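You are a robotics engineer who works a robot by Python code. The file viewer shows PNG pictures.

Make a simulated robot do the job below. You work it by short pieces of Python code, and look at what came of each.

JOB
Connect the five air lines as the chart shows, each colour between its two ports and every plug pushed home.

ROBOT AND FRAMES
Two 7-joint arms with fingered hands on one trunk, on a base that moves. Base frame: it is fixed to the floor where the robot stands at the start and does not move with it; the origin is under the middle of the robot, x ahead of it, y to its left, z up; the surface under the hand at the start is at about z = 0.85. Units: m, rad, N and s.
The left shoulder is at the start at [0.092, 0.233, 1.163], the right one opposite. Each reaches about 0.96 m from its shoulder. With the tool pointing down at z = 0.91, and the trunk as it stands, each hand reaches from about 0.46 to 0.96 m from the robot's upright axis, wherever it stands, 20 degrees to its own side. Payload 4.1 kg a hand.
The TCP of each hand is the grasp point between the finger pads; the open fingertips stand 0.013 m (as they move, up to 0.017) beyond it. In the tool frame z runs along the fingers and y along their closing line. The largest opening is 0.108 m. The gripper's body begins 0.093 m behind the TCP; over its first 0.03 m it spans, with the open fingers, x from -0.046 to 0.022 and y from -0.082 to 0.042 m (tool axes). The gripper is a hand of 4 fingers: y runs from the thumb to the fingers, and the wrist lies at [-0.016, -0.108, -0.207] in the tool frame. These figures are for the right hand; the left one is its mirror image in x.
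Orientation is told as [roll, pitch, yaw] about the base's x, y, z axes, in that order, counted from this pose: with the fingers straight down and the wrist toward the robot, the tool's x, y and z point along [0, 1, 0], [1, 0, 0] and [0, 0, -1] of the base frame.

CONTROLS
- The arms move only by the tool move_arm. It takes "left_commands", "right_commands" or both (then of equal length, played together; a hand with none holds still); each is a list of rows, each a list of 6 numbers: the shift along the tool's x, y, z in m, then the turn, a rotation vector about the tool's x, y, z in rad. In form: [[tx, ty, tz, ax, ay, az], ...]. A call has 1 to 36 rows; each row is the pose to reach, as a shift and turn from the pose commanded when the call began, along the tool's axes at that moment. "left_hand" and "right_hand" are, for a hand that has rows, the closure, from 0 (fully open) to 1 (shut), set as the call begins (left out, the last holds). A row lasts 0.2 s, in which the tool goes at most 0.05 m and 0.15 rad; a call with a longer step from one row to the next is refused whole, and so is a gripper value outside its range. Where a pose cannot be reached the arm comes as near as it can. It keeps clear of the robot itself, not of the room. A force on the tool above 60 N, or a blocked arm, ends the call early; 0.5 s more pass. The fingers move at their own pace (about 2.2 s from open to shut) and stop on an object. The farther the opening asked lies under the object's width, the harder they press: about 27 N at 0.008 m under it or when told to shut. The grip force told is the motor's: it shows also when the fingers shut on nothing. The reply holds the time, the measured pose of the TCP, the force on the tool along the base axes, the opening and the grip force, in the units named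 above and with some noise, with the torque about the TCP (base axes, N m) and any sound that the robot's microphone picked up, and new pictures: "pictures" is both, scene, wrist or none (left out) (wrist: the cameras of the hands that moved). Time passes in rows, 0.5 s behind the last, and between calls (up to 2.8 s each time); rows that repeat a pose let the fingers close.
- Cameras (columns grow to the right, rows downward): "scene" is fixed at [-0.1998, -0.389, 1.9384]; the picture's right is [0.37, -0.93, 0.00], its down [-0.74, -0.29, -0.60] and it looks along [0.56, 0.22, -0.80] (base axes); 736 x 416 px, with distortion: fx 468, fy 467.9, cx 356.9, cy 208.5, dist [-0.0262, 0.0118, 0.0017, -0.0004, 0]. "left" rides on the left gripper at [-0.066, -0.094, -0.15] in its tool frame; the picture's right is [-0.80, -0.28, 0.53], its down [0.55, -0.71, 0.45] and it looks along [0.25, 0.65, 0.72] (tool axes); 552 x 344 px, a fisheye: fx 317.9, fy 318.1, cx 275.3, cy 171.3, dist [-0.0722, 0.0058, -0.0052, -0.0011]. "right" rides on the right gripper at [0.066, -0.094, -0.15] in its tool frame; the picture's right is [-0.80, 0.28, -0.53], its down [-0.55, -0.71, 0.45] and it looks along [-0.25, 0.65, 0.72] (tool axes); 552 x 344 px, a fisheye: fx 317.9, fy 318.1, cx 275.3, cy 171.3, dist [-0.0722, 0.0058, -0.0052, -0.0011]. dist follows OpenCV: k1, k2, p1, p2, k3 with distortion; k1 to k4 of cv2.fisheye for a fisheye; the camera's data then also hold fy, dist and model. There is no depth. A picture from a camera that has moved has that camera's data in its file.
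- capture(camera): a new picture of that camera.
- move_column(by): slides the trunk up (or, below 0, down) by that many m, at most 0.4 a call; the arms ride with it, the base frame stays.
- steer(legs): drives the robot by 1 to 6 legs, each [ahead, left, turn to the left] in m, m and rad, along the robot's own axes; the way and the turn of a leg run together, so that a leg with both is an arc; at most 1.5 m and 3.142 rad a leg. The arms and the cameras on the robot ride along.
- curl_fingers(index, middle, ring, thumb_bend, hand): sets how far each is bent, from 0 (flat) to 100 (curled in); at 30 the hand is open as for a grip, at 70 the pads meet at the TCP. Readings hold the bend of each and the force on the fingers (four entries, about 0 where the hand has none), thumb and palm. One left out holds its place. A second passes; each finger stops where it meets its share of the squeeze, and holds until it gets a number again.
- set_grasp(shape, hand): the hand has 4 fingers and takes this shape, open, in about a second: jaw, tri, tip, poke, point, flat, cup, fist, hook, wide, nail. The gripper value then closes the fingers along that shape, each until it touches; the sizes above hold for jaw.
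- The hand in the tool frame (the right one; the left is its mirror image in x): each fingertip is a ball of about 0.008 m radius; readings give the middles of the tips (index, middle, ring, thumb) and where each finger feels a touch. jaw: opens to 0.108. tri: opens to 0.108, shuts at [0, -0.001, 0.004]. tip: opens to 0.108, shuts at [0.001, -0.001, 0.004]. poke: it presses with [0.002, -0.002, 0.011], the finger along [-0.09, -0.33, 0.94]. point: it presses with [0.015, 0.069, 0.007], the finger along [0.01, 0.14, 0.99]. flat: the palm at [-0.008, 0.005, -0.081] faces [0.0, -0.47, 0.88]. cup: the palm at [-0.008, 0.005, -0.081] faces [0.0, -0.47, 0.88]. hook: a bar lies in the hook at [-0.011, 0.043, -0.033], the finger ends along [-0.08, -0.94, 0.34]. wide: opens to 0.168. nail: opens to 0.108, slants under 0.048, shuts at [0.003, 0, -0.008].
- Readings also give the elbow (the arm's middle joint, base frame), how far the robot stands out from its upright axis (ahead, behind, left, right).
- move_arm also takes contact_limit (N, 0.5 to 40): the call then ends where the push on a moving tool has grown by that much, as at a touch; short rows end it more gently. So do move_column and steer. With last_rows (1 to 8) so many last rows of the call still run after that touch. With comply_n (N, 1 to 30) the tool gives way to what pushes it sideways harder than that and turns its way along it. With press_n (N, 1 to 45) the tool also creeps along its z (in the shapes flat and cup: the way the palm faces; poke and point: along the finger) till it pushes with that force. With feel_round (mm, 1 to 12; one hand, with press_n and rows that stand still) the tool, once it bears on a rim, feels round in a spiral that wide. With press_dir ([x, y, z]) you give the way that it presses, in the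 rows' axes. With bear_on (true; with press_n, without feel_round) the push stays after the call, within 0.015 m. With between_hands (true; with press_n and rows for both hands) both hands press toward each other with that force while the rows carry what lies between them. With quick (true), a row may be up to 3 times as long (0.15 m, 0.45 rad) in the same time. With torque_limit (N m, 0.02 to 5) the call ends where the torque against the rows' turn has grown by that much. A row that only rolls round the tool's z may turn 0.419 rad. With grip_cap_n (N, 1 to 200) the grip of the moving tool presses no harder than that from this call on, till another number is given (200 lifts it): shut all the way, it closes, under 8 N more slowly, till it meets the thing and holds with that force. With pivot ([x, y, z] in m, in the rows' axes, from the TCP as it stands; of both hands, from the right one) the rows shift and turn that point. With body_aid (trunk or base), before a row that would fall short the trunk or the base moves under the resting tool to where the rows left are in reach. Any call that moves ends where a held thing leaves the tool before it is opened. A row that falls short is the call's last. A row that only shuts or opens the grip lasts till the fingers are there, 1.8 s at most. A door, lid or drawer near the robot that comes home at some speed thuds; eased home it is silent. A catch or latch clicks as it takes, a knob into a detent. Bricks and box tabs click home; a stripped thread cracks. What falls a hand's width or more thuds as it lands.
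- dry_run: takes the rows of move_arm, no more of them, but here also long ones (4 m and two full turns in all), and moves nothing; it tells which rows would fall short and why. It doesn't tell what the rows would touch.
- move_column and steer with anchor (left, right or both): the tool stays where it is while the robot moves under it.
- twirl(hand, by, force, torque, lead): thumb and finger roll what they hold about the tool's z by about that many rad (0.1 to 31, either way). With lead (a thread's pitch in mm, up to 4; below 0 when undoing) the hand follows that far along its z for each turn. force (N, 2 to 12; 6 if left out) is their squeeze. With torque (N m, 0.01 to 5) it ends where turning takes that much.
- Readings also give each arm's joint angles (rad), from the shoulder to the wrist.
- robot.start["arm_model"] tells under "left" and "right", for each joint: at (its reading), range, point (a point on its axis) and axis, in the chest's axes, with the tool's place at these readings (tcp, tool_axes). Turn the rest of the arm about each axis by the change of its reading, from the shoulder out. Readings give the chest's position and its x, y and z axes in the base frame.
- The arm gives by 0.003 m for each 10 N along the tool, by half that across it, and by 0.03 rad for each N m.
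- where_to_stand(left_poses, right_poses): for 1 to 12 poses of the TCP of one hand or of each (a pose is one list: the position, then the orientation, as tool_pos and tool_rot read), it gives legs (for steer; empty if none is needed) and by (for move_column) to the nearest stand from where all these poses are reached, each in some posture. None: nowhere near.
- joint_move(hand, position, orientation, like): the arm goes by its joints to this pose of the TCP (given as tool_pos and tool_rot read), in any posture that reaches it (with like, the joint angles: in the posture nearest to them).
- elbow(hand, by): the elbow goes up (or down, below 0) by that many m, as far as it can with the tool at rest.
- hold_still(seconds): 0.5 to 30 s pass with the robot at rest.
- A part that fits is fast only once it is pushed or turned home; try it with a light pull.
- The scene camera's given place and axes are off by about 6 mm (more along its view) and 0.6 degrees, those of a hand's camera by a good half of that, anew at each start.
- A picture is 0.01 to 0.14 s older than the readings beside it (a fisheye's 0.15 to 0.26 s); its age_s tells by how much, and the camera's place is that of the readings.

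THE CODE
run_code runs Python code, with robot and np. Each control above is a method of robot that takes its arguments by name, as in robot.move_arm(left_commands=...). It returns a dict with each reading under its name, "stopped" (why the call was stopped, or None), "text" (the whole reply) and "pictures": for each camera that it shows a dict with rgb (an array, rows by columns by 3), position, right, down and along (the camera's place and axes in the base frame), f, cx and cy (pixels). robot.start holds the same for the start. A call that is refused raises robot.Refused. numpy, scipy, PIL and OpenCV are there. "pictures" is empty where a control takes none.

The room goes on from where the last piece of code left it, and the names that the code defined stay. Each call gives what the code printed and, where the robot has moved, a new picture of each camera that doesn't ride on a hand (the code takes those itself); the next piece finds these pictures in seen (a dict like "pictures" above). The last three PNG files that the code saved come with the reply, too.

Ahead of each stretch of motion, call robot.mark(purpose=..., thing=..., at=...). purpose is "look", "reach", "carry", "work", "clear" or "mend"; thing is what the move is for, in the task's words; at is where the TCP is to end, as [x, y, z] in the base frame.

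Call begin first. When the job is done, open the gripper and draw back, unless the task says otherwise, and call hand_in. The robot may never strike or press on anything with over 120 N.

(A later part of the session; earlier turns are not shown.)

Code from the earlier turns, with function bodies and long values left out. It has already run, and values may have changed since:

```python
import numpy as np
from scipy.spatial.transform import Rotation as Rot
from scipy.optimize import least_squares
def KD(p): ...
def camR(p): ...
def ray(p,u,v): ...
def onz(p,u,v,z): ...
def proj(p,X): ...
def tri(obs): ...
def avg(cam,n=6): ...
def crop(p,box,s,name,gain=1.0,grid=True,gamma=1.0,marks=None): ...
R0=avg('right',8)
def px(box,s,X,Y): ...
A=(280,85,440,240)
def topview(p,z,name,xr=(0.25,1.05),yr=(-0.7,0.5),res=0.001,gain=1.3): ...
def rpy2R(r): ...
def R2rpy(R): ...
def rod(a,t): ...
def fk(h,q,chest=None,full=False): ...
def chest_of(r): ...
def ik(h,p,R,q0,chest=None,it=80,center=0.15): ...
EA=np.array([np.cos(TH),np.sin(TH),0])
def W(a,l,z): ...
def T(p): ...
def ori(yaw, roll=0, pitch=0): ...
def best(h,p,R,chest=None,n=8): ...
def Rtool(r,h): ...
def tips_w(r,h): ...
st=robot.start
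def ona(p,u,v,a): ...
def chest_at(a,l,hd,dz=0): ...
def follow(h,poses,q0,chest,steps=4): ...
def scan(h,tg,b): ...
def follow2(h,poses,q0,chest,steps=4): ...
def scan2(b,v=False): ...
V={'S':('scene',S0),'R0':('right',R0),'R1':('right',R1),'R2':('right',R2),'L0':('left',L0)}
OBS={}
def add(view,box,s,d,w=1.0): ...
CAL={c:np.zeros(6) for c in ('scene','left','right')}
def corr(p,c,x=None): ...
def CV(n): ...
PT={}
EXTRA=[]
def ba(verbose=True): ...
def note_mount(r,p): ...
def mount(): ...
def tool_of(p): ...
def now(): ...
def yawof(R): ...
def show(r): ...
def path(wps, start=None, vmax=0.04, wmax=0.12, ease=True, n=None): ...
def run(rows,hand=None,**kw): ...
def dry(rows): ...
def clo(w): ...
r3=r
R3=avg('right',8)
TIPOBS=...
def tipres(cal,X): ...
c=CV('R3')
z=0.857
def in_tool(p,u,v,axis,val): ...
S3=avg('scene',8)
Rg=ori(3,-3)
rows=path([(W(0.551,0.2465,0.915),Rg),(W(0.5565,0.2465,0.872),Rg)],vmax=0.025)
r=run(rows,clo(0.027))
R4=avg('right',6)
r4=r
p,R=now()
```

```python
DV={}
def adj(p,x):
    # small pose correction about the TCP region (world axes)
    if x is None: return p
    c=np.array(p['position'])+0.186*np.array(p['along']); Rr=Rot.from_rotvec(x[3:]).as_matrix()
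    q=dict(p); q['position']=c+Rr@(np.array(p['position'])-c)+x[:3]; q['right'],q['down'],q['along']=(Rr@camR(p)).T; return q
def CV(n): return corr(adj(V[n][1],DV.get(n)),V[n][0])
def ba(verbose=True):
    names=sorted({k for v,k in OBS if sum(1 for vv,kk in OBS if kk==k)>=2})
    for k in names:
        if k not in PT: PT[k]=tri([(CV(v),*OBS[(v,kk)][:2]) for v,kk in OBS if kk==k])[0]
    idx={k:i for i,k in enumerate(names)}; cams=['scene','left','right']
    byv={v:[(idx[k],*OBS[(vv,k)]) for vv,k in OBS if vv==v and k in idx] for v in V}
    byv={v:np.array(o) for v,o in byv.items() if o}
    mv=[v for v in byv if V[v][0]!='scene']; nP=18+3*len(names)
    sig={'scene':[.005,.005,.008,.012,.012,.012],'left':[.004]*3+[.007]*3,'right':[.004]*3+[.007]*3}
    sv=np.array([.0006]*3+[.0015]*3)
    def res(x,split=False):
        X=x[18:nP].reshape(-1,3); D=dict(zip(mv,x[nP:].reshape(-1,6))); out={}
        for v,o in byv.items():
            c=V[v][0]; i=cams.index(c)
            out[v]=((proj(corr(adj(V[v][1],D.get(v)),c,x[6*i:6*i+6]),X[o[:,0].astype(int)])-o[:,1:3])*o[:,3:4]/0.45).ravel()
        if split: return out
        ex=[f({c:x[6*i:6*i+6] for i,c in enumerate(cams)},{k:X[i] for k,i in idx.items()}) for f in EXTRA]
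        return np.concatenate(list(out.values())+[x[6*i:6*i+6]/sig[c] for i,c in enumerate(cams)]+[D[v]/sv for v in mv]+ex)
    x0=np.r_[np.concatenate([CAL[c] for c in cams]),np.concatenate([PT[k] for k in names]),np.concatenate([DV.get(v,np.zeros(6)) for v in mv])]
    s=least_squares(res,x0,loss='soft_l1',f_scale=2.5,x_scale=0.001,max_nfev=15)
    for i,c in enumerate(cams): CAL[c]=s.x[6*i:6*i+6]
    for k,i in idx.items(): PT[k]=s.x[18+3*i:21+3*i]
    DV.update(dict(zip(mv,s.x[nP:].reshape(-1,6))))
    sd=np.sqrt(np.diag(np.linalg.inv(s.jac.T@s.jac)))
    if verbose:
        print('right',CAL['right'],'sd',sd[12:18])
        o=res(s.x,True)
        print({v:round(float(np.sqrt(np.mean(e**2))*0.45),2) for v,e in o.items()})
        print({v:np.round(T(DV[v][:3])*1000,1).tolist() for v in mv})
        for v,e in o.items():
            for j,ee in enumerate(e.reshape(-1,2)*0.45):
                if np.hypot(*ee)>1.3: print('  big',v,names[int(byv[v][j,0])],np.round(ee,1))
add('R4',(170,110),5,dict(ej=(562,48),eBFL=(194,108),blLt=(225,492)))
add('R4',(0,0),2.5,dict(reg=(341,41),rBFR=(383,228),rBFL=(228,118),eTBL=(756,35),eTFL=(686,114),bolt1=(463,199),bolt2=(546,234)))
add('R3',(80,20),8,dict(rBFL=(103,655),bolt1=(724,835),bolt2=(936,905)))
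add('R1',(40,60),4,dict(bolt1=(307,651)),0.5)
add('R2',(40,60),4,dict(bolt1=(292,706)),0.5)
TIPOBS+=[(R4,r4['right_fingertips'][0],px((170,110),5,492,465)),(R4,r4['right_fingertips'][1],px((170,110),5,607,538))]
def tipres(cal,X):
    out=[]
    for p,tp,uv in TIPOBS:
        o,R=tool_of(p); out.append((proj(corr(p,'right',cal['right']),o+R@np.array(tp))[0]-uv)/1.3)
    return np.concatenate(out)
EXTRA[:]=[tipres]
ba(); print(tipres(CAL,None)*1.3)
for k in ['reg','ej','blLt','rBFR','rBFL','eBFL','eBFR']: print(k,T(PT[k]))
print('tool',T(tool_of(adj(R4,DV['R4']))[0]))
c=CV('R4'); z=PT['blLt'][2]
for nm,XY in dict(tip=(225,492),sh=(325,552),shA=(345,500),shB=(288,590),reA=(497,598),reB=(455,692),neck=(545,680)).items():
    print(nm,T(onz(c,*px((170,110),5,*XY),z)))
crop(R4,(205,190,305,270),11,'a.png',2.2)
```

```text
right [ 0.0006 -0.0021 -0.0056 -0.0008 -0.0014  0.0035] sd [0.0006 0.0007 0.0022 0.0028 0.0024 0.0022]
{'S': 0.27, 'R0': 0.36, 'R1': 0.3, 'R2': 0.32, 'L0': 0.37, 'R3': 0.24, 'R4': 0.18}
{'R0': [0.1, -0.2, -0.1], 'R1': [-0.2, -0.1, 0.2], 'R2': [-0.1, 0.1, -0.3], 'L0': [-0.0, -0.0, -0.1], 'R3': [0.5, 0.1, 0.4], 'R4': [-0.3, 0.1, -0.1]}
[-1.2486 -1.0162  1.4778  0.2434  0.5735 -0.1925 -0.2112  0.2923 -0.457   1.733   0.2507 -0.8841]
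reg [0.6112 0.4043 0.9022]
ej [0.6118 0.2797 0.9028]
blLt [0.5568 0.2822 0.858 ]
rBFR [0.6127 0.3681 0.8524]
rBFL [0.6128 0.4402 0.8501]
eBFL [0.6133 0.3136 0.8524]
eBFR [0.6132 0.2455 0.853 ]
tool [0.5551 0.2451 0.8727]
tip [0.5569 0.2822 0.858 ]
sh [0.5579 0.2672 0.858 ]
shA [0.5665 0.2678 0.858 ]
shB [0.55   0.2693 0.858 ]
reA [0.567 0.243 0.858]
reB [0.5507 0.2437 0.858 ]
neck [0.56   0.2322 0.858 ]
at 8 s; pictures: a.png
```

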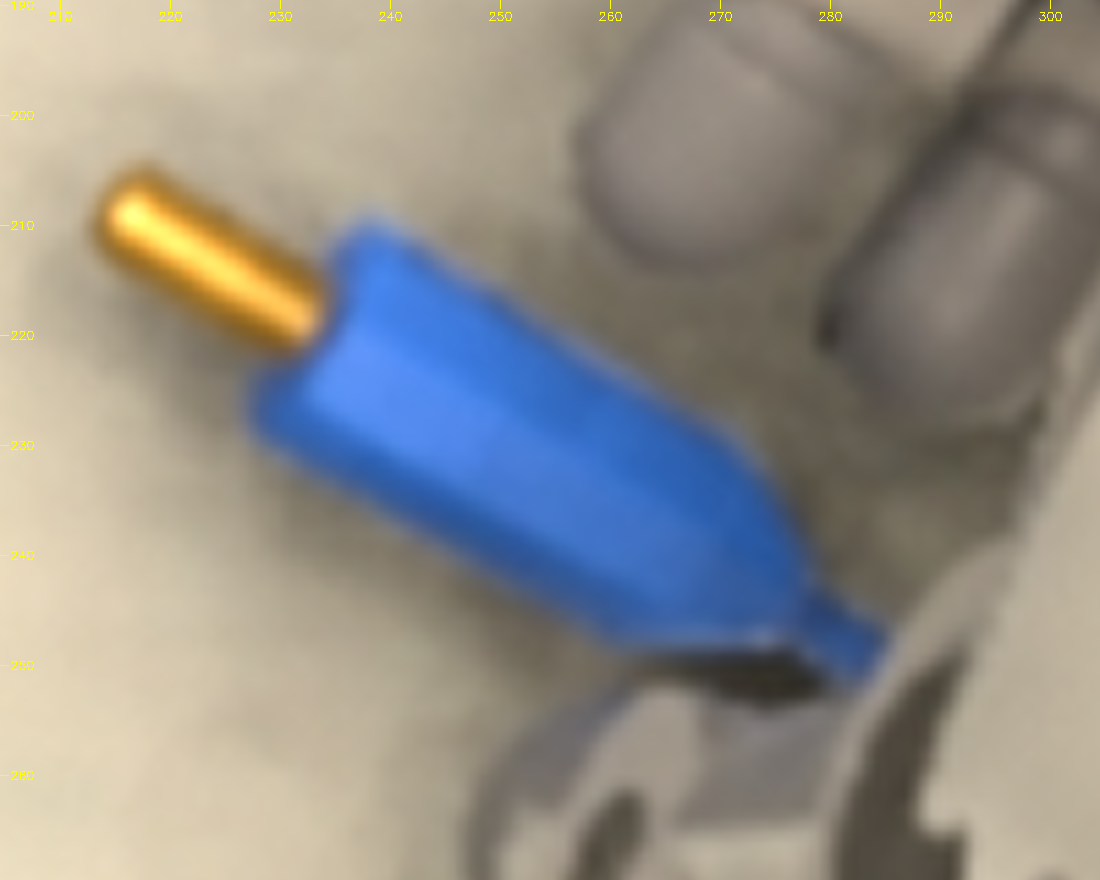

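```python
Rg=ori(3,-3,2)
s0=tool_of(adj(R4,DV['R4']))
def rel(start,p,R): return np.r_[(p-start[0])@start[1],Rot.from_matrix(start[1].T@R).as_rotvec()].tolist()
rows=[rel(s0,W(0.5575,0.247,0.8705),ori(2.8,-3,1))]+[rel(s0,W(0.5585,0.248,z),Rg) for z in np.arange(0.868,0.858,-0.001)]
r=run(rows,contact_limit=2.0); print(r['text'][:300])
p,R=now(); print(T(p),yawof(R)); print(r['right_fingertips'])
R5=avg('right',4)
crop(R5,(170,110,370,310),5,'a.png',1.9)
```

```text
t 9.5 stopped stopped in row 3 (right hand): the force on the tool changed by as much as was asked; the commanded pose now lies on the row's line, as far along as the tool got | T [0.5568 0.2482 0.8695] yaw 3.1 tilt [-3.   1.4 -0. ] F(a,l,z) [-2.5 -2.3 -0.5] w 0.0255 grip 0.1 ff [0.0, 2.6, 0.0, 0.0, 0.1, 0.1] q [0.822, 1.203, -1.042, 2.203, -2.564, 1.438, -1.538] elbow [ 0.46 -0.1   1.16]
right_touch [None, [-0.0061, 0.0581, -0.0341], None, None]
t: 9.5
left_tool_pos: [0.7291, 0.4724, 1.3106]
left_tool_rot: [0.001, 0.002, 0.003]
left_wrist_force: [0.5, 0.2, 0.0]
left_wrist_torque: [0.04, 0.01, 0.0]
left_width: 0.1078
left_grip_force: 0.0
left_shape: jaw
left_bend: [30.0, 30.0, 30.0, 30.0]
left_finger forces: [0.1, 0.0, 0.1, 0.0, 0.0, 0.0]
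le
[0.5569 0.2481 0.869 ] 3.092190487800766
[[0.0086, 0.0205, 0.0053], [-0.0096, 0.0193, 0.0042], [-0.0271, 0.0207, -0.0004], [-0.0009, -0.0228, 0.0028]]
at 10 s; pictures: scene, a.png
```

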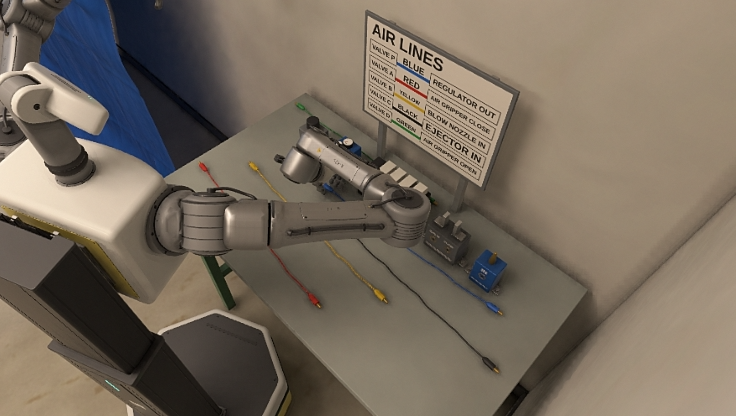

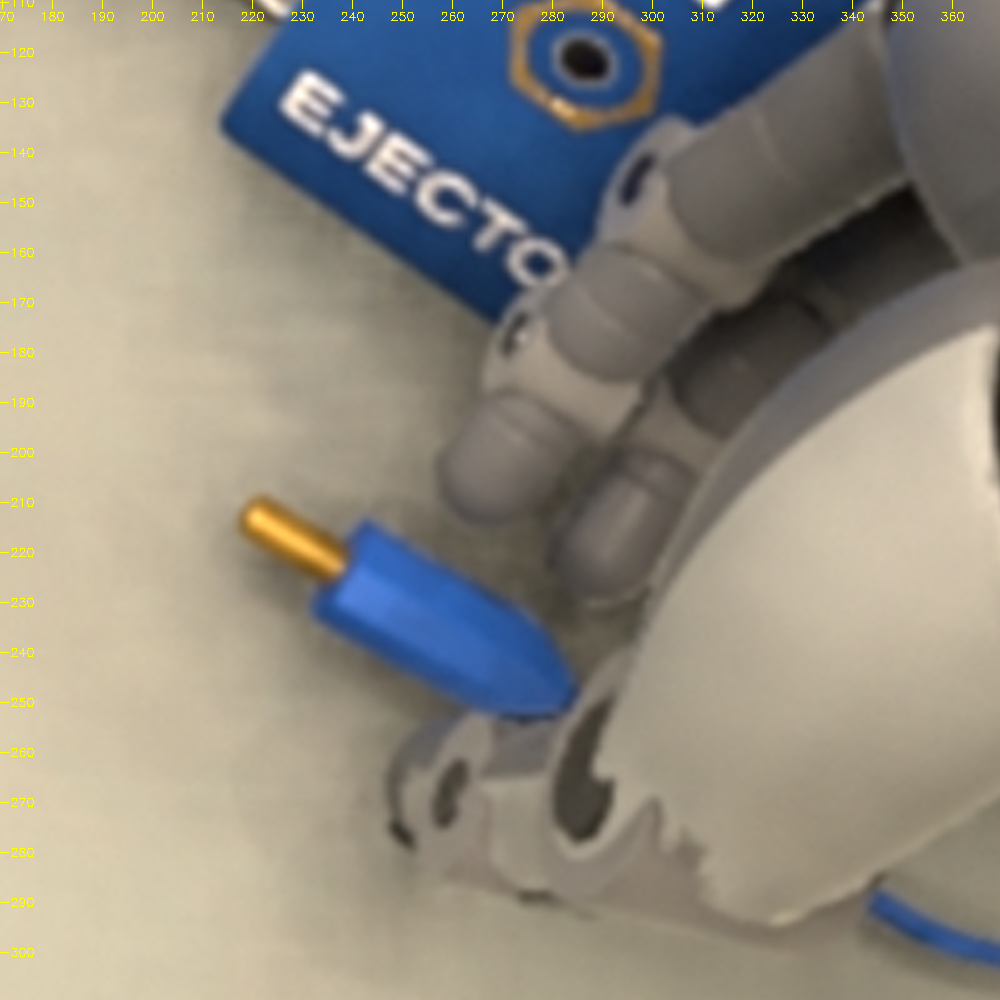

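```python
Rg=ori(3,-5.5,2)
s0=now()
rows=[rel(s0,W(0.5557,0.248,0.869),Rg)]+[rel(s0,W(0.5557,0.248,z),Rg) for z in np.arange(0.868,0.858,-0.001)]
r=run(rows,contact_limit=3.5)
p,R=now(); print(T(p),yawof(R)); print(r['right_fingertips'])
R5=avg('right',4)
crop(R5,(170,110,370,310),5,'a.png',1.9)
```

```text
t 11.6 stopped stopped in row 8 (right hand): the force on the tool changed by as much as was asked; the commanded pose now lies on the row's line, as far along as the tool got | T [0.5568 0.2482 0.8652] yaw 3.2 tilt [-5.4  2.4 -0.1] F(a,l,z) [-0.5 -0.3 -0.3] w 0.0266 grip 0.0 ff [0.0, 0.8, 0.1, 0.1, 0.1, 0.0] q [0.801, 1.199, -1.047, 2.225, -2.634, 1.436, -1.503] elbow [ 0.45 -0.1   1.15]
right_touch [None, [-0.0074, 0.0587, -0.0334], None, None]
[0.558  0.2496 0.8651] 3.140824019958348
[[0.0086, 0.0205, 0.0053], [-0.0091, 0.0216, 0.0037], [-0.0271, 0.0207, -0.0004], [-0.0009, -0.0228, 0.0028]]
at 12 s; pictures: scene, a.png
```

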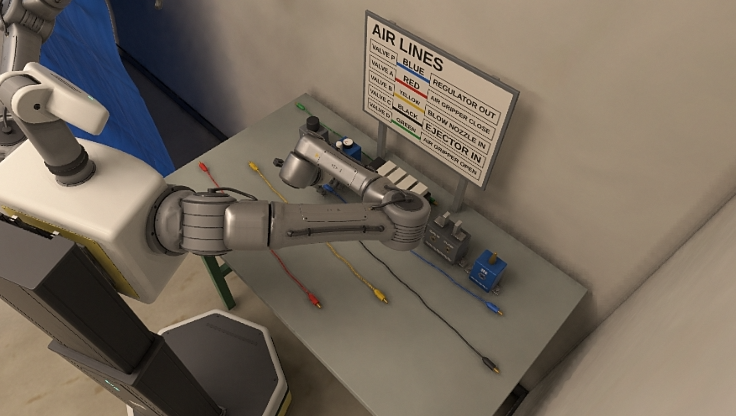

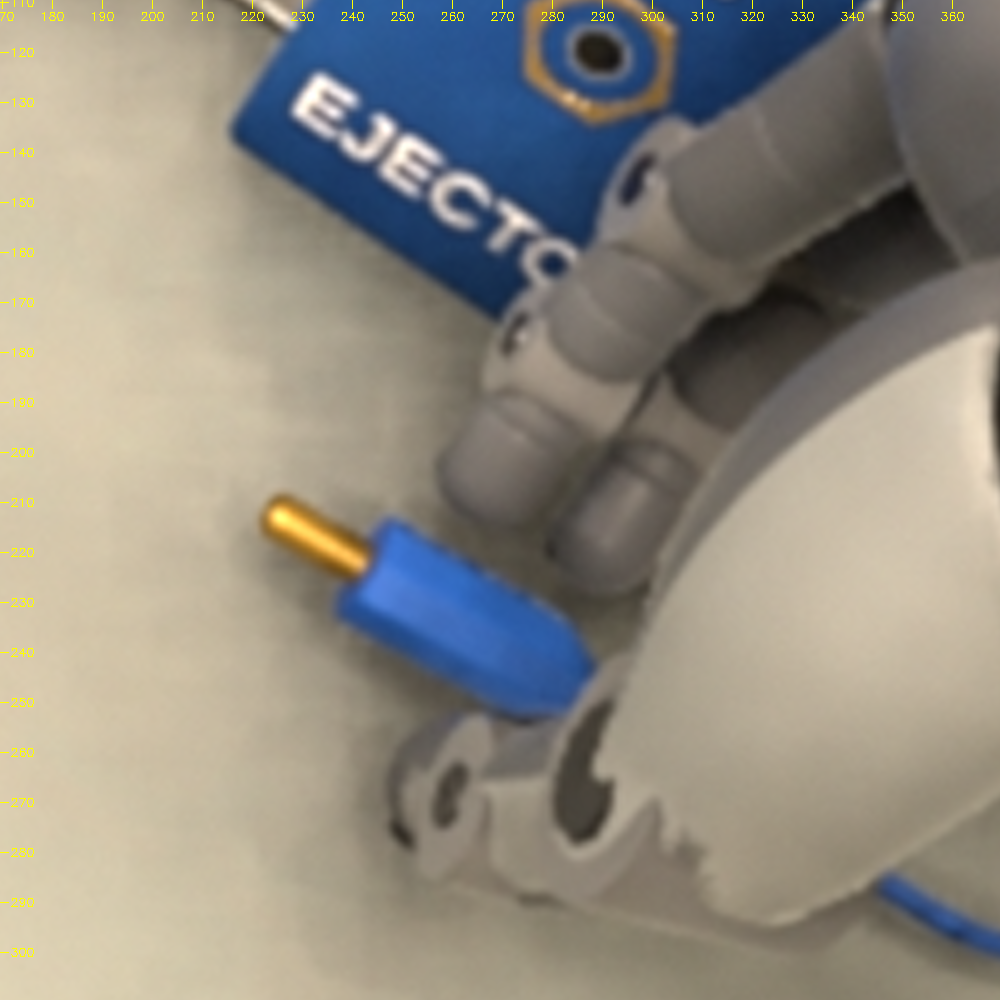

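```python
s0=now(); p0=s0[0]
rows=[rel(s0,p0+W(-0.001,-0.0005,-dz),s0[1]) for dz in np.arange(0.001,0.0081,0.001)]
r=run(rows,contact_limit=2.5)
p,R=now(); print(T(p),yawof(R)); print(r['right_fingertips'])
R5=avg('right',4)
crop(R5,(170,110,370,310),5,'a.png',1.9)
```

```text
t 12.5 stopped stopped in row 2 (right hand): the force on the tool changed by as much as was asked; the commanded pose now lies on the row's line, as far along as the tool got | T [0.5564 0.2486 0.8652] yaw 3.2 tilt [-5.4  2.4 -0.1] F(a,l,z) [ 0.7 -0.1  0.1] w 0.027 grip 0.1 ff [0.1, 0.1, 0.0, 0.1, 0.1, 0.0] q [0.801, 1.199, -1.047, 2.227, -2.634, 1.436, -1.503] elbow [ 0.45 -0.1   1.15]
[0.5577 0.2501 0.8651] 3.2076476570166843
[[0.0086, 0.0205, 0.0053], [-0.0098, 0.0221, 0.0041], [-0.0271, 0.0207, -0.0004], [-0.0009, -0.0228, 0.0028]]
at 12 s; pictures: scene, a.png
```

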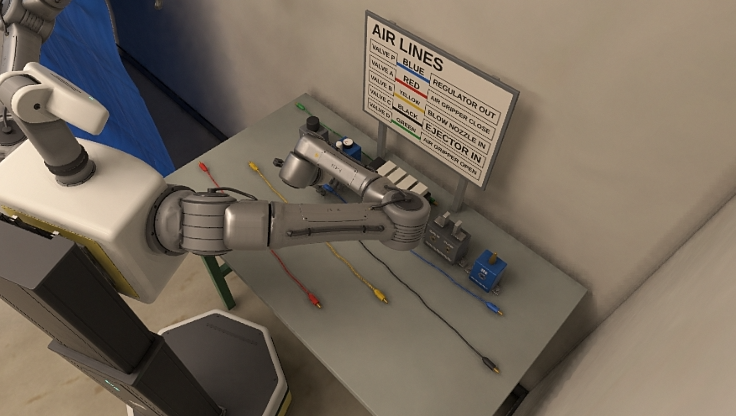

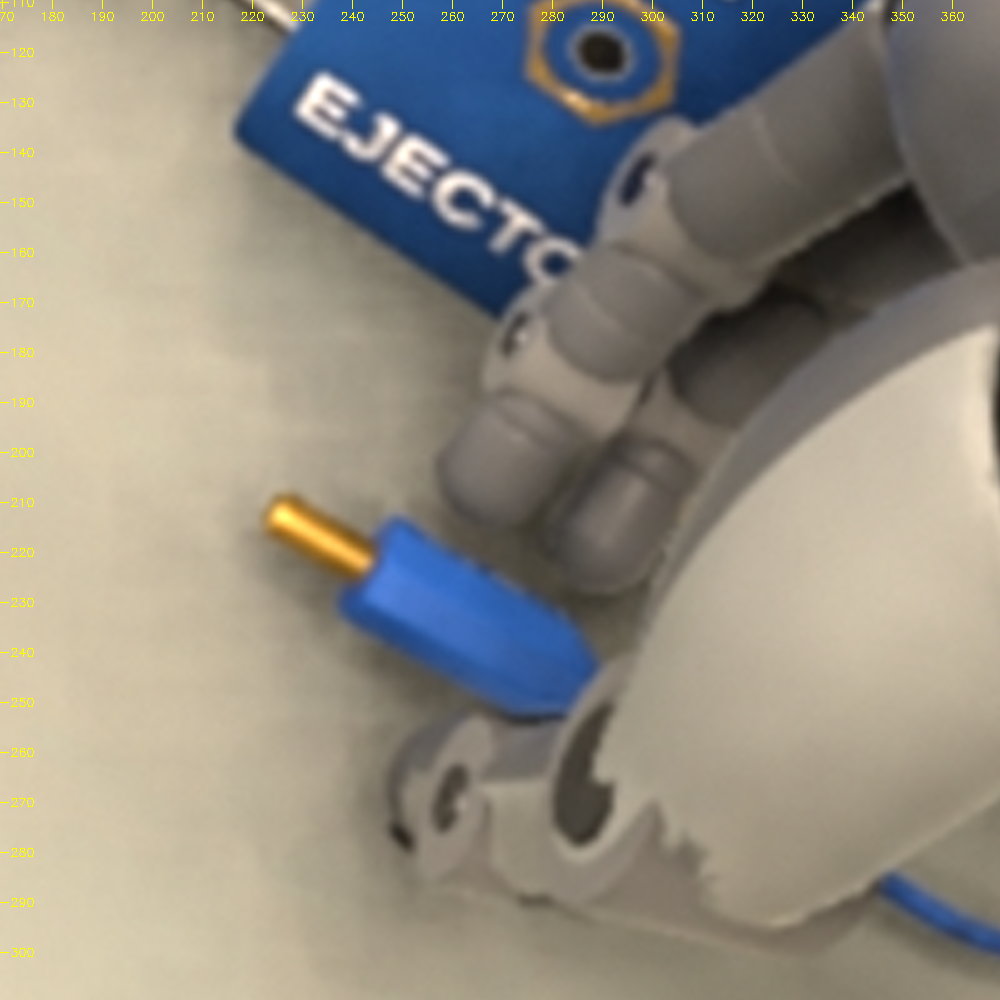

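```python
r=run([[0]*6],1.0); print(r['right_fingertips'],r['right_bend'])
R6=avg('right',4)
crop(R6,(200,150,340,290),7,'a.png',2.0,marks=proj(corr(R6,'right'),tool_of(R6)[0]+np.array(r['right_fingertips'])@tool_of(R6)[1].T))
```

```text
t 13.9 stopped None | T [0.5565 0.2493 0.8661] yaw 3.2 tilt [-5.4  2.4 -0.1] F(a,l,z) [-0.1 -0.7  2. ] w 0.0066 grip 26.5 ff [13.7, 6.7, 0.0, 0.0, 23.1, 0.0] q [0.801, 1.199, -1.045, 2.227, -2.632, 1.436, -1.504] elbow [ 0.45 -0.11  1.15]
right_touch [[0.0069, 0.0069, 0.0064], [-0.0081, 0.007, 0.0066], None, [0.0006, -0.0057, 0.0034]]
[[0.0066, 0.0111, 0.0056], [-0.0098, 0.0121, 0.004], [-0.0272, 0.0054, -0.0002], [0.0014, -0.0091, 0.0014]] [67.0, 67.0, 71.0, 67.0]
at 14 s; pictures: scene, a.png
```

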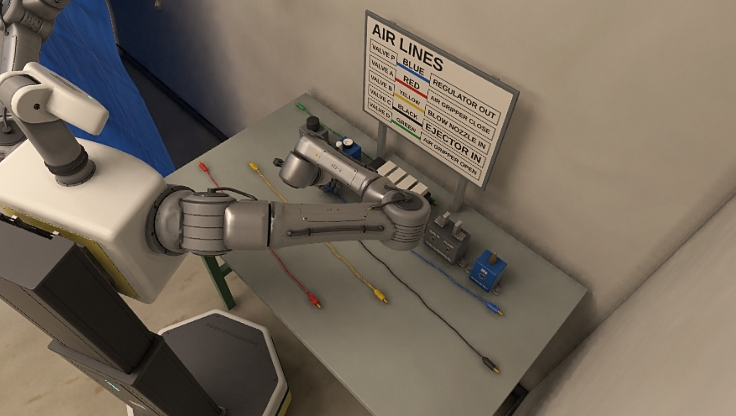

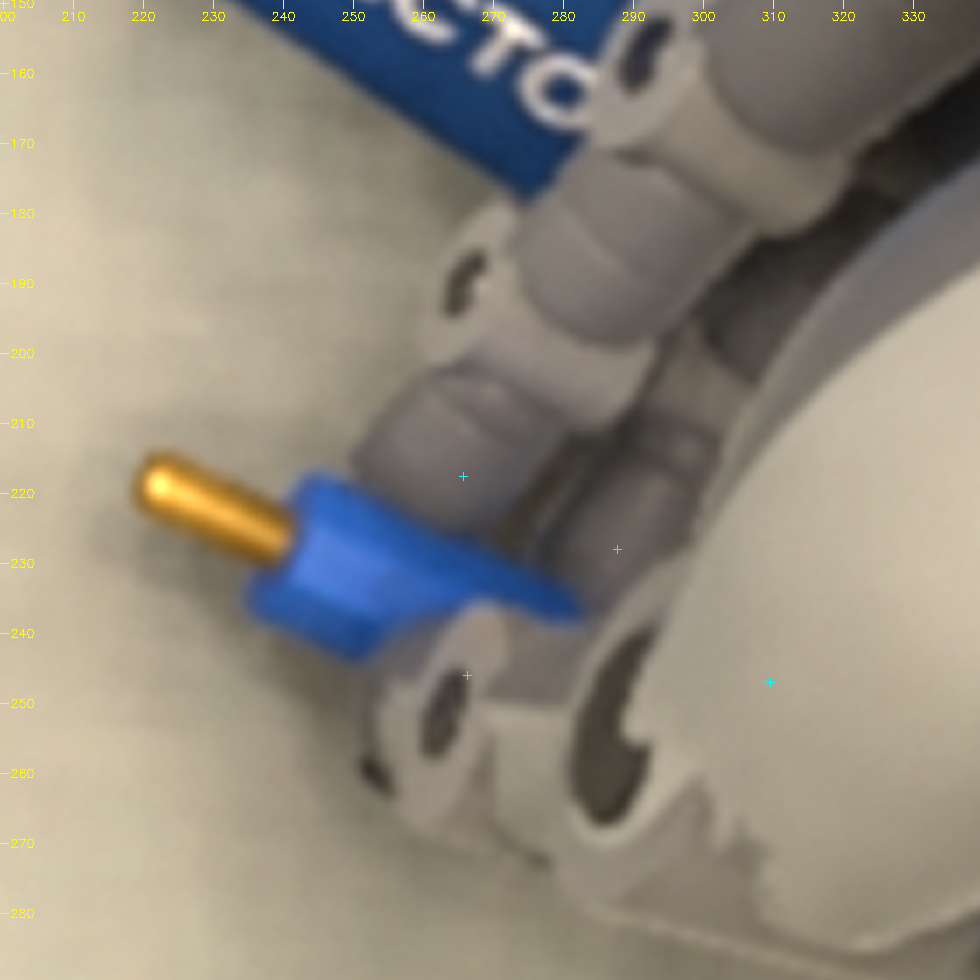

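```python
t6,R6r=tool_of(R6); c=corr(R6,'right')
for z in (0.858,0.859,0.860):
    pts=[ (onz(c,*px((200,150),7,*XY),z)-t6)@R6r for XY in [(142,475),(283,541)]]
    print(z,pts,(pts[0]-pts[1])/np.linalg.norm(pts[0]-pts[1]))
for y in (-0.001,0.0006,0.002): print(y,[in_tool(R6,*px((200,150),7,*XY),1,y) for XY in [(142,475),(283,541)]])
Ri=ori(-90,0,2)
wps=[(W(0.545,0.255,0.895),ori(0,-4,2)),(W(0.52,0.32,0.925),ori(-40,0,2)),(W(0.505,0.404,0.908),Ri)]
rows=path(wps,vmax=0.025); d=dry(rows)
```

```text
0.858 [array([ 0.033 , -0.005 ,  0.0079]), array([ 0.0193, -0.0036,  0.0075])] [ 0.9935 -0.1083  0.0342]
0.859 [array([ 0.0333, -0.0056,  0.0069]), array([ 0.0196, -0.0042,  0.0064])] [ 0.9935 -0.1083  0.0342]
0.86 [array([ 0.0335, -0.0062,  0.0058]), array([ 0.02  , -0.0048,  0.0054])] [ 0.9935 -0.1083  0.0342]
-0.001 [array([ 0.0315, -0.001 ,  0.0152]), array([ 0.018 , -0.001 ,  0.0119])]
0.0006 [array([0.0309, 0.0006, 0.018 ]), array([0.0172, 0.0006, 0.0147])]
0.002 [array([0.0304, 0.002 , 0.0205]), array([0.0164, 0.002 , 0.0172])]
18 rows; every row is in reach
right fingertips at the last pose, as now bent (base frame): [[0.627, 0.15, 0.904], [0.611, 0.156, 0.904], [0.598, 0.168, 0.908], [0.63, 0.172, 0.906]]
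at 14 s; pictures: scene
```

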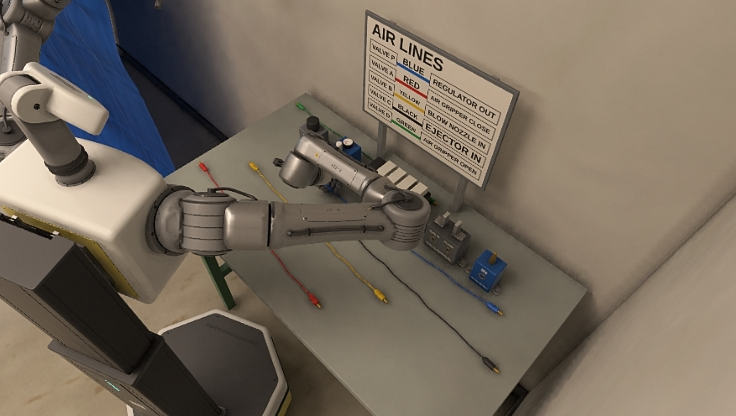

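```python
def align(u):
    u=np.array(u)/np.linalg.norm(u); ax=np.cross(u,[1,0,0.]); s=np.linalg.norm(ax)
    return rod(ax/s,np.arcsin(s)) if s>1e-9 else np.eye(3)
def plugpose(tipW,tip,u,roll=0,yaw=-90):
    R=ori(yaw,roll)@align(u); return tipW-R@np.array(tip),R
tip=np.array([0.0333,-0.0052,0.0072]); u=np.array([0.9935,-0.1083,0.0342])
tp=plugpose(PT['reg']-0.07*EA,tip,u); print(T(tp[0]))
wps=[(W(0.545,0.255,0.895),ori(0,-4,2)),(W(0.52,0.32,0.925),ori(-42,0,2)),tp]
rows=path(wps,vmax=0.025); d=dry(rows)
robot.mark(purpose='carry',thing='blue air line, left plug to REGULATOR OUT',at=plugpose(PT['reg']+0.014*EA,tip,u)[0].tolist())
if 'every row is in reach' in d['text']:
    r=run(rows); print(r['right_fingertips']); r7=r
    R7=avg('right',8); V['R7']=('right',R7)
    crop(R7,(200,150,340,290),7,'a.png',2.0)
    crop(R7,(0,0,552,344),2.5,'b.png',1.5,marks=proj(CV('R7'),np.array(list(PT.values()))))
    Lx=avg('left',4); crop(Lx,(352,100,552,344),4,'c.png',1.5)
```

```text
[0.5073 0.4027 0.9082]
19 rows; every row is in reach
right fingertips at the last pose, as now bent (base frame): [[0.627, 0.148, 0.904], [0.612, 0.155, 0.904], [0.6, 0.169, 0.908], [0.632, 0.169, 0.907]]
t 15.2 stopped stopped in row 4 (right hand): the held thing left the tool; the commanded pose is now the measured one | T [0.5415 0.2574 0.9004] yaw -3.3 tilt [-3.9  2.1 -0.1] F(a,l,z) [0.1 0.  0. ] w 0.0 grip 20.8 ff [0.1, 0.1, 0.0, 0.0, 0.1, 0.1] q [0.867, 1.155, -1.004, 2.265, -2.531, 1.634, -1.426] elbow [ 0.47 -0.09  1.15]
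[[0.0087, 0.0067, 0.0048], [-0.0101, 0.0031, 0.001], [-0.0271, 0.0036, -0.0005], [0.0022, -0.0013, 0.0]]
at 15 s; pictures: scene, a.png, b.png, c.png
```

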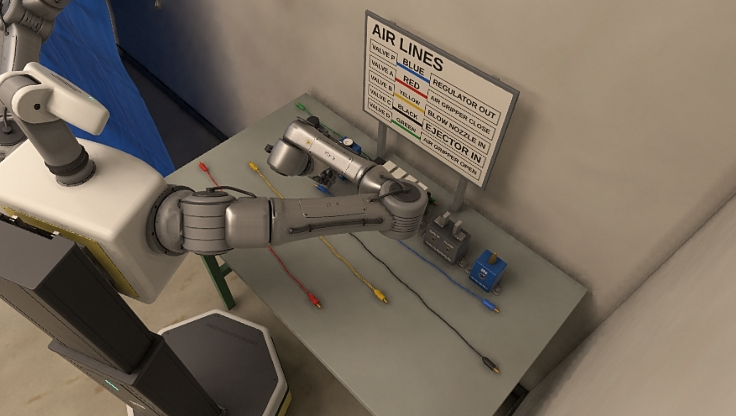

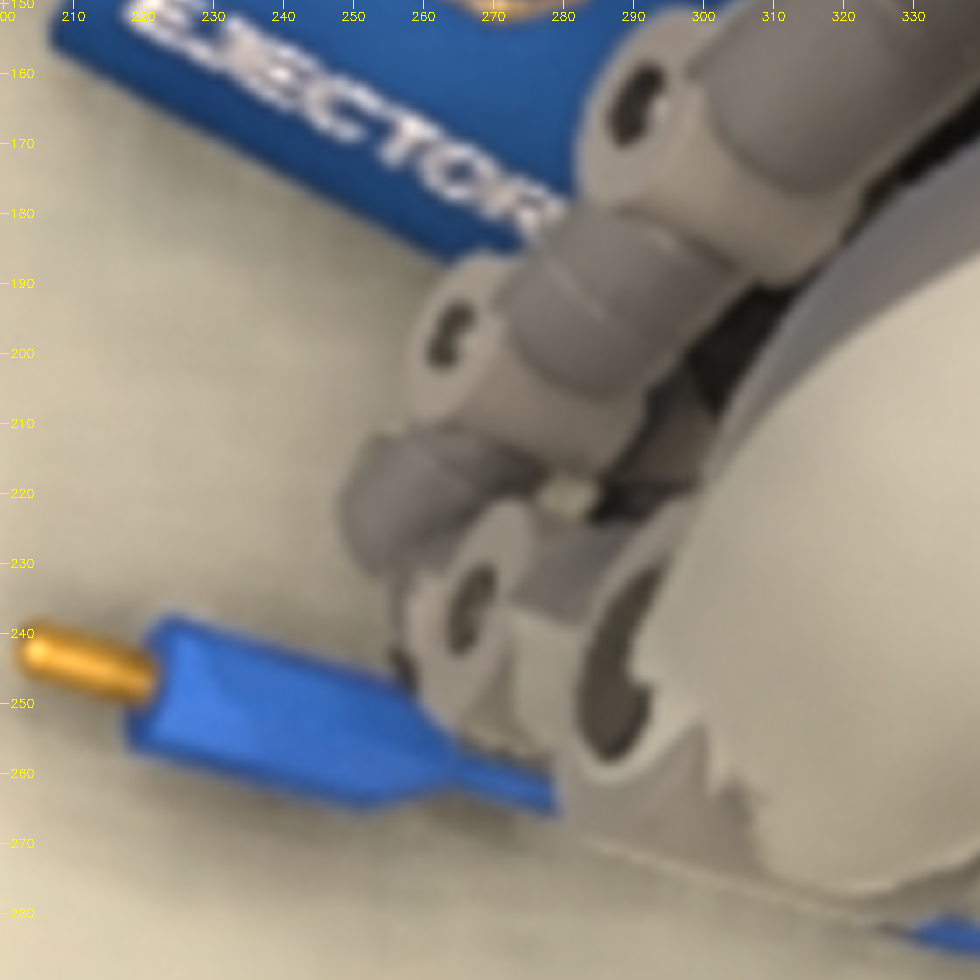

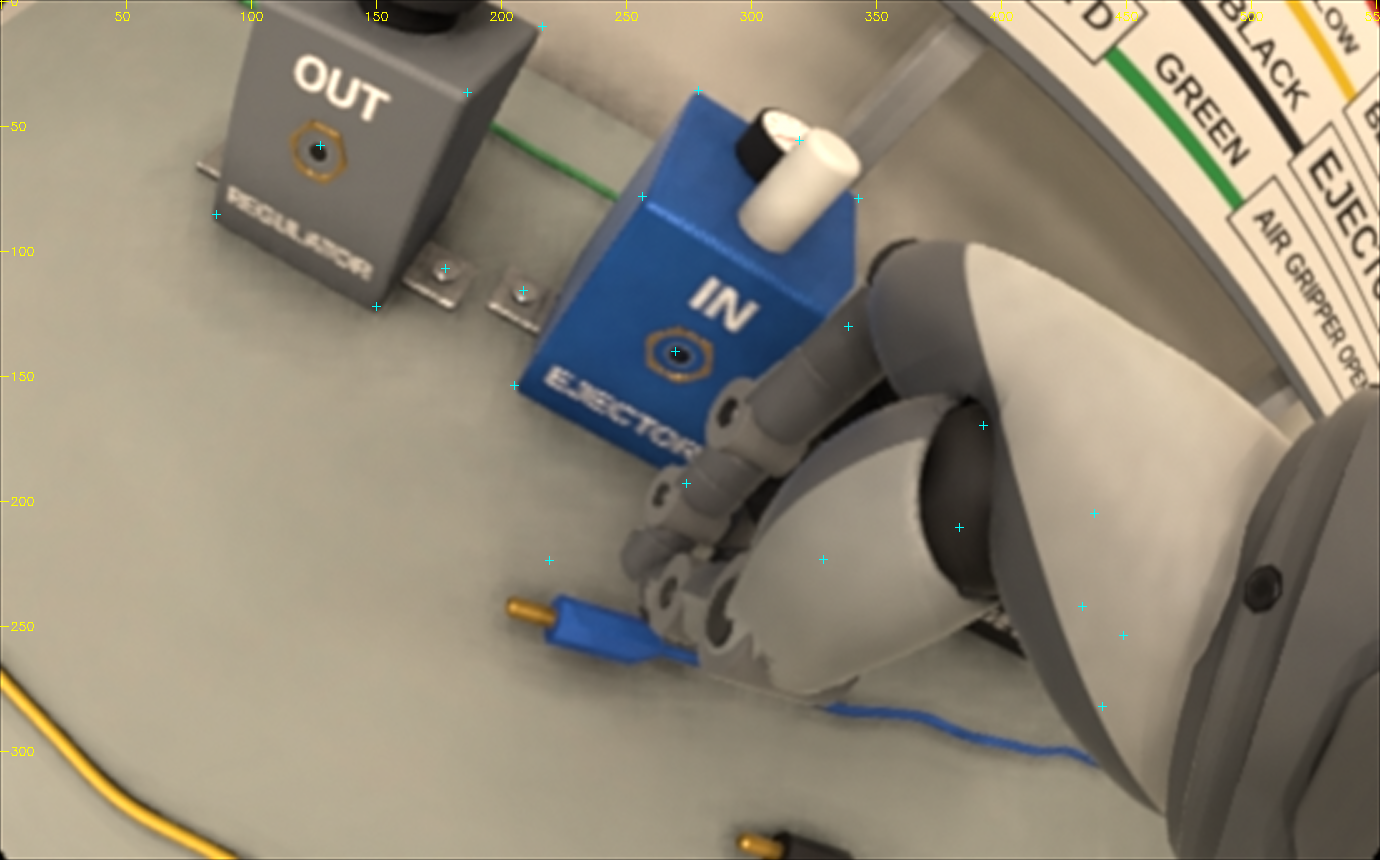

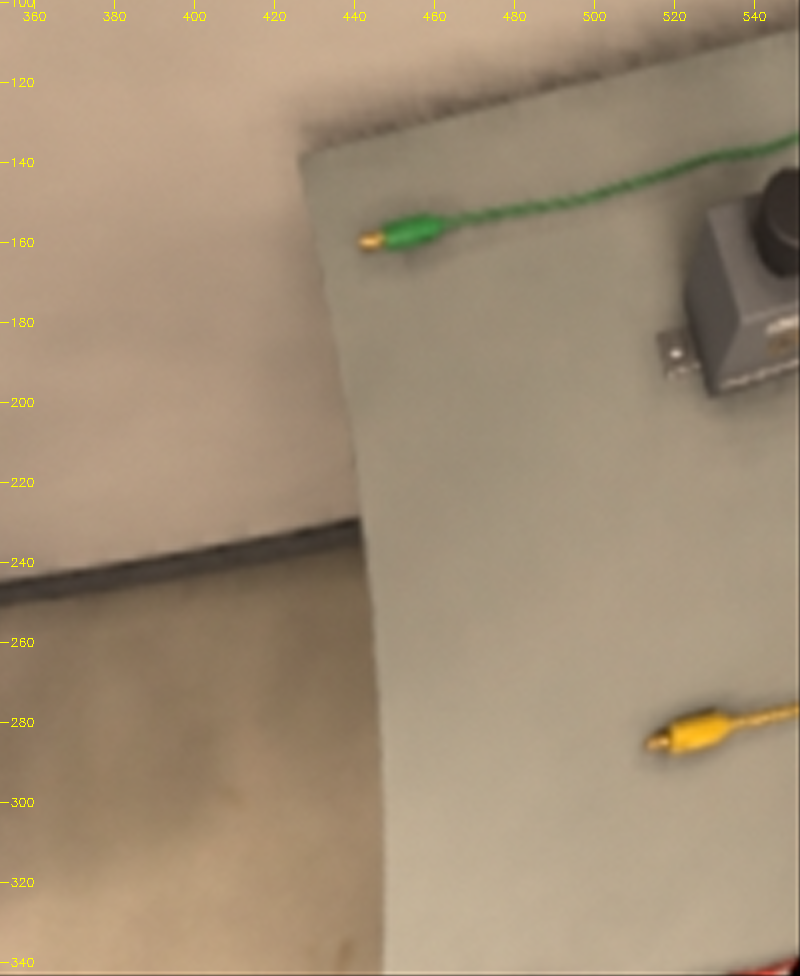

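```python
add('R7',(0,0),2.5,dict(reg=(318,152),ej=(679,355),rBFR=(375,312),eBFL=(515,389),eTBL=(698,90),rTBR=(543,31),bolt1=(444,272),bolt2=(522,294)),0.7)
ba()
c=CV('R7')
pts=[T(onz(c,*px((200,150),7,*XY),0.8585)) for XY in [(22,648),(148,686),(455,770)]]; print(pts)
dd=pts[0]-pts[2]; print('yaw',np.degrees(np.arctan2(-dd[0],dd[1])))
robot.mark(purpose='mend',thing='blue air line, left plug',at=W(0.545,0.262,0.86).tolist())
r=run(path([(W(0.525,0.265,0.905),ori(8,0,0))],vmax=0.02))
r=robot.set_grasp(shape='nail',hand='right'); show(r); print(r['right_fingertips'],r['right_bend'])
R8=avg('right',4)
crop(R8,(150,60,450,344),4,'a.png',1.8)
```

```text
right [ 0.0008 -0.0022 -0.006  -0.0017 -0.0018  0.003 ] sd [0.0006 0.0007 0.0021 0.0027 0.0023 0.0022]
{'S': 0.26, 'R0': 0.37, 'R1': 0.31, 'R2': 0.33, 'L0': 0.37, 'R3': 0.23, 'R4': 0.2, 'R7': 0.37}
{'R0': [0.1, -0.2, -0.1], 'R1': [-0.2, -0.1, 0.1], 'R2': [-0.1, 0.1, -0.3], 'L0': [-0.0, -0.0, -0.1], 'R3': [0.2, -0.1, 0.3], 'R4': [-0.6, -0.2, -0.3], 'R7': [0.7, 0.5, 0.3]}
[array([0.5376, 0.2893, 0.8585]), array([0.5402, 0.276 , 0.8585]), array([0.5471, 0.2414, 0.8585])]
yaw 11.157905061636809
t 16.5 stopped None | T [0.5257 0.2658 0.9041] yaw 8.2 tilt [-0.5  0.2 -0. ] F(a,l,z) [-0.2  0.1 -0.5] w 0.0 grip 27.0 ff [0.0, 0.0, 0.1, 0.1, 0.0, 0.0] q [0.894, 1.194, -1.018, 2.276, -2.443, 1.51, -1.593] elbow [ 0.46 -0.09  1.17]
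t 17.4 stopped None | T [0.5259 0.2658 0.9041] yaw 8.1 tilt [-0.3  0.2 -0. ] F(a,l,z) [-0.  -0.4 -0.4] w 0.1038 grip 0.0 ff [0.0, 0.0, 0.0, 0.0, 0.0, 0.0] q [0.894, 1.194, -1.018, 2.276, -2.443, 1.51, -1.593] elbow [ 0.46 -0.09  1.17]
[[0.0009, 0.0571, 0.0048], [-0.0093, -0.0063, -0.0478], [-0.0266, -0.0098, -0.0565], [-0.0071, -0.0551, 0.0031]] [32.0, 91.0, 93.0, 31.0]
at 17 s; pictures: scene, a.png
```

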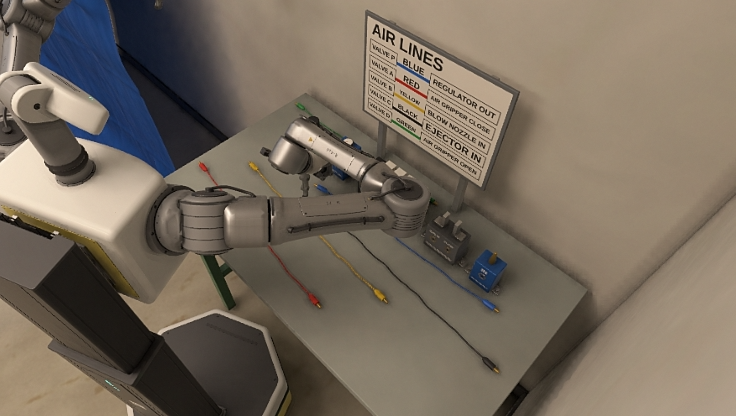

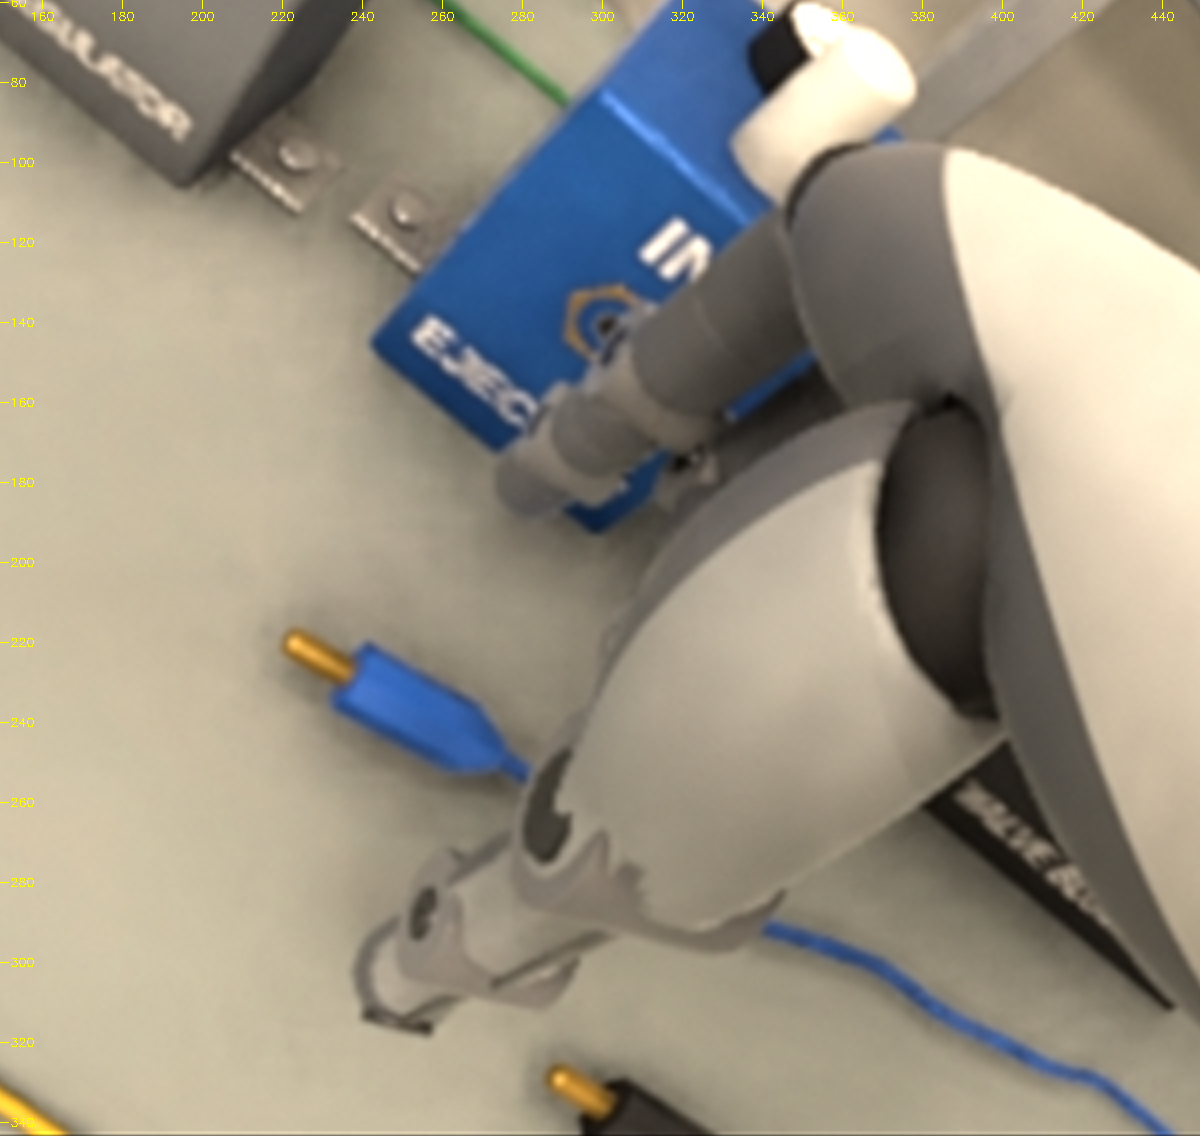

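```python
R8=avg('right',4); V['R8']=('right',R8)
add('R8',(150,60),4,dict(eBFL=(367,342),eBFR=(597,537),rBFR=(183,190),bolt1=(297,154),bolt2=(405,208),vBFR=(1176,1012)),0.7)
ba(False); c=CV('R8')
pts=[T(onz(c,*px((150,60),4,*XY),0.8585)) for XY in [(286,640),(345,672),(505,758)]]; print(pts,T(DV['R8'][:3]))
dd=pts[0]-pts[2]; yw=np.degrees(np.arctan2(-dd[0],dd[1])); print('yaw',yw)
ax=dd/np.linalg.norm(dd); gp=pts[0]-ax*0.030; print(gp)
Rg=ori(yw,0,0); tcp=W(*gp)-Rg@np.array([0.002,0,0]); tcp[2]=0.875
robot.mark(purpose='reach',thing='blue air line, left plug',at=[tcp[0],tcp[1],0.86])
rows=path([(tcp+[0,0,0.012],Rg),(tcp,Rg)],vmax=0.008); rows.append(rows[-1]); print(len(rows))
r=run(rows,clo(0.024)); print(r['right_fingertips'],r['right_bend']); r9=r
R9=avg('right',4); t9=tool_of(R9); print(T(t9[0]))
crop(R9,(200,150,340,290),7,'a.png',2.0,marks=proj(corr(R9,'right'),t9[0]+np.array(r['right_fingertips'])@t9[1].T))
```

```text
[array([0.5368, 0.2917, 0.8585]), array([0.5393, 0.2792, 0.8585]), array([0.546 , 0.2433, 0.8585])] [ 0.0003 -0.0007 -0.0001]
yaw 10.745718701658266
[0.5424 0.2622 0.8585]
8
t 19.5 stopped None | T [0.5428 0.2581 0.8756] yaw 10.8 tilt [ 0.2 -0.1 -0. ] F(a,l,z) [ 0.   0.4 -0.4] w 0.0256 grip 0.0 ff [0.1, 0.0, 0.0, 0.0, 0.0, 0.1] q [0.852, 1.213, -1.047, 2.203, -2.477, 1.379, -1.669] elbow [ 0.46 -0.1   1.16]
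[[0.0024, 0.0186, -0.0083], [-0.0102, -0.0043, -0.0522], [-0.0267, -0.008, -0.0597], [0.0001, -0.0209, -0.0088]] [71.0, 93.0, 95.0, 31.0]
[0.5436 0.2585 0.8745]
at 20 s; pictures: scene, a.png
```

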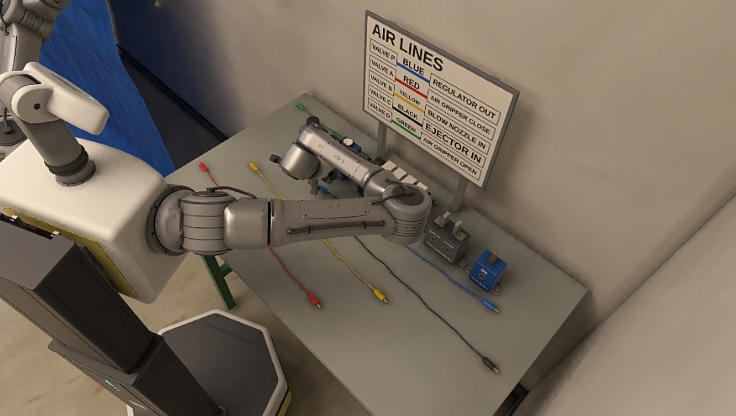

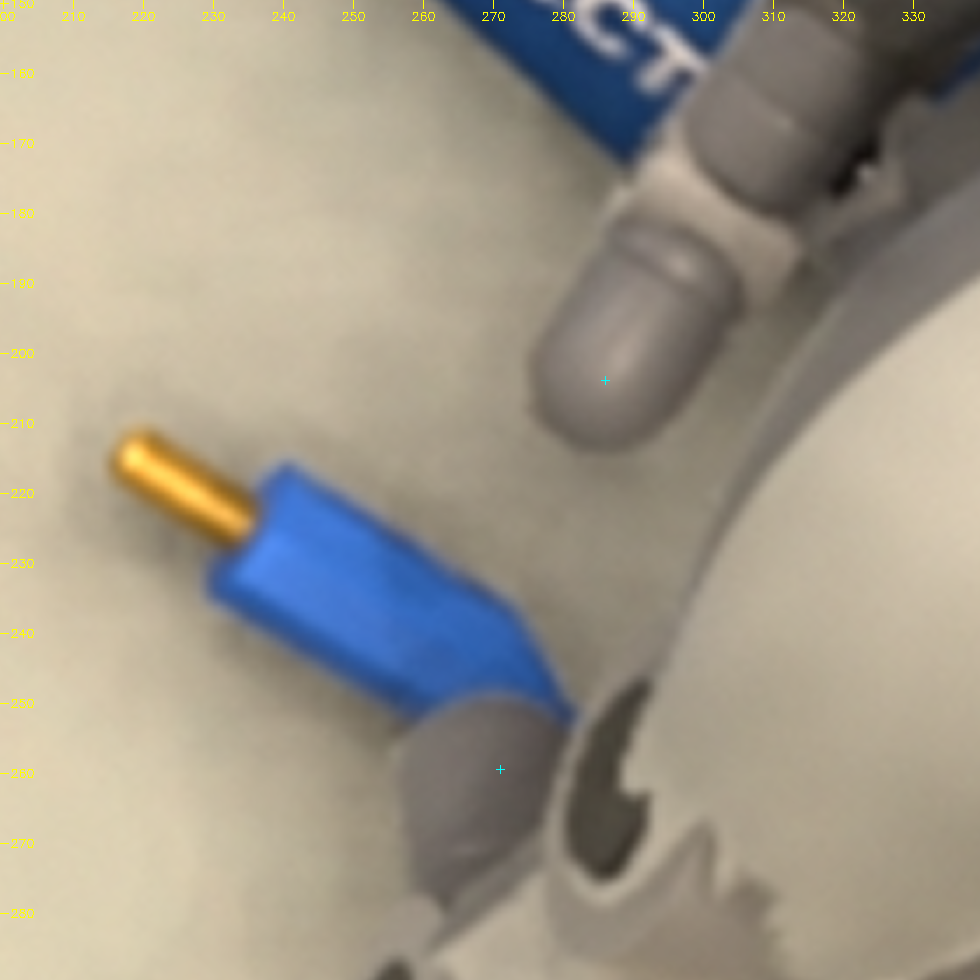

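```python
c=corr(R9,'right')
pts=[onz(c,*px((200,150),7,*XY),0.8585) for XY in [(120,449),(240,524),(573,722)]]; print(T(pts))
dd=pts[0]-pts[2]; ax=dd/np.linalg.norm(dd); yw=np.degrees(np.arctan2(-T(dd)[0],T(dd)[1])); print('yaw',yw)
gp=pts[0]-ax*0.0305; print(T(gp))
Rg=ori(yw,0,0); tcp=gp-Rg@np.array([0.002,-0.001,0]); tcp[2]=0.857
rows=path([(tcp+[0,0,0.009],Rg),(tcp,Rg)],vmax=0.008)
r=run(rows)
R10=avg('right',4); t10=tool_of(R10); print(T(t10[0]))
crop(R10,(200,150,340,290),7,'a.png',2.0)
```

```text
[[0.5375 0.2922 0.8585]
 [0.5399 0.2794 0.8585]
 [0.5469 0.2419 0.8585]]
yaw 10.66031552501374
[0.5431 0.2622 0.8585]
t 20.7 stopped None | T [0.5451 0.2601 0.8578] yaw 10.8 tilt [ 0.3 -0.1 -0. ] F(a,l,z) [-0.1 -0.5 -1.4] w 0.0237 grip 0.0 ff [0.1, 0.0, 0.0, 0.0, 0.0, 0.1] q [0.831, 1.187, -1.063, 2.176, -2.515, 1.365, -1.665] elbow [ 0.46 -0.1   1.15]
[0.5446 0.2601 0.8581]
at 21 s; pictures: scene, a.png
```

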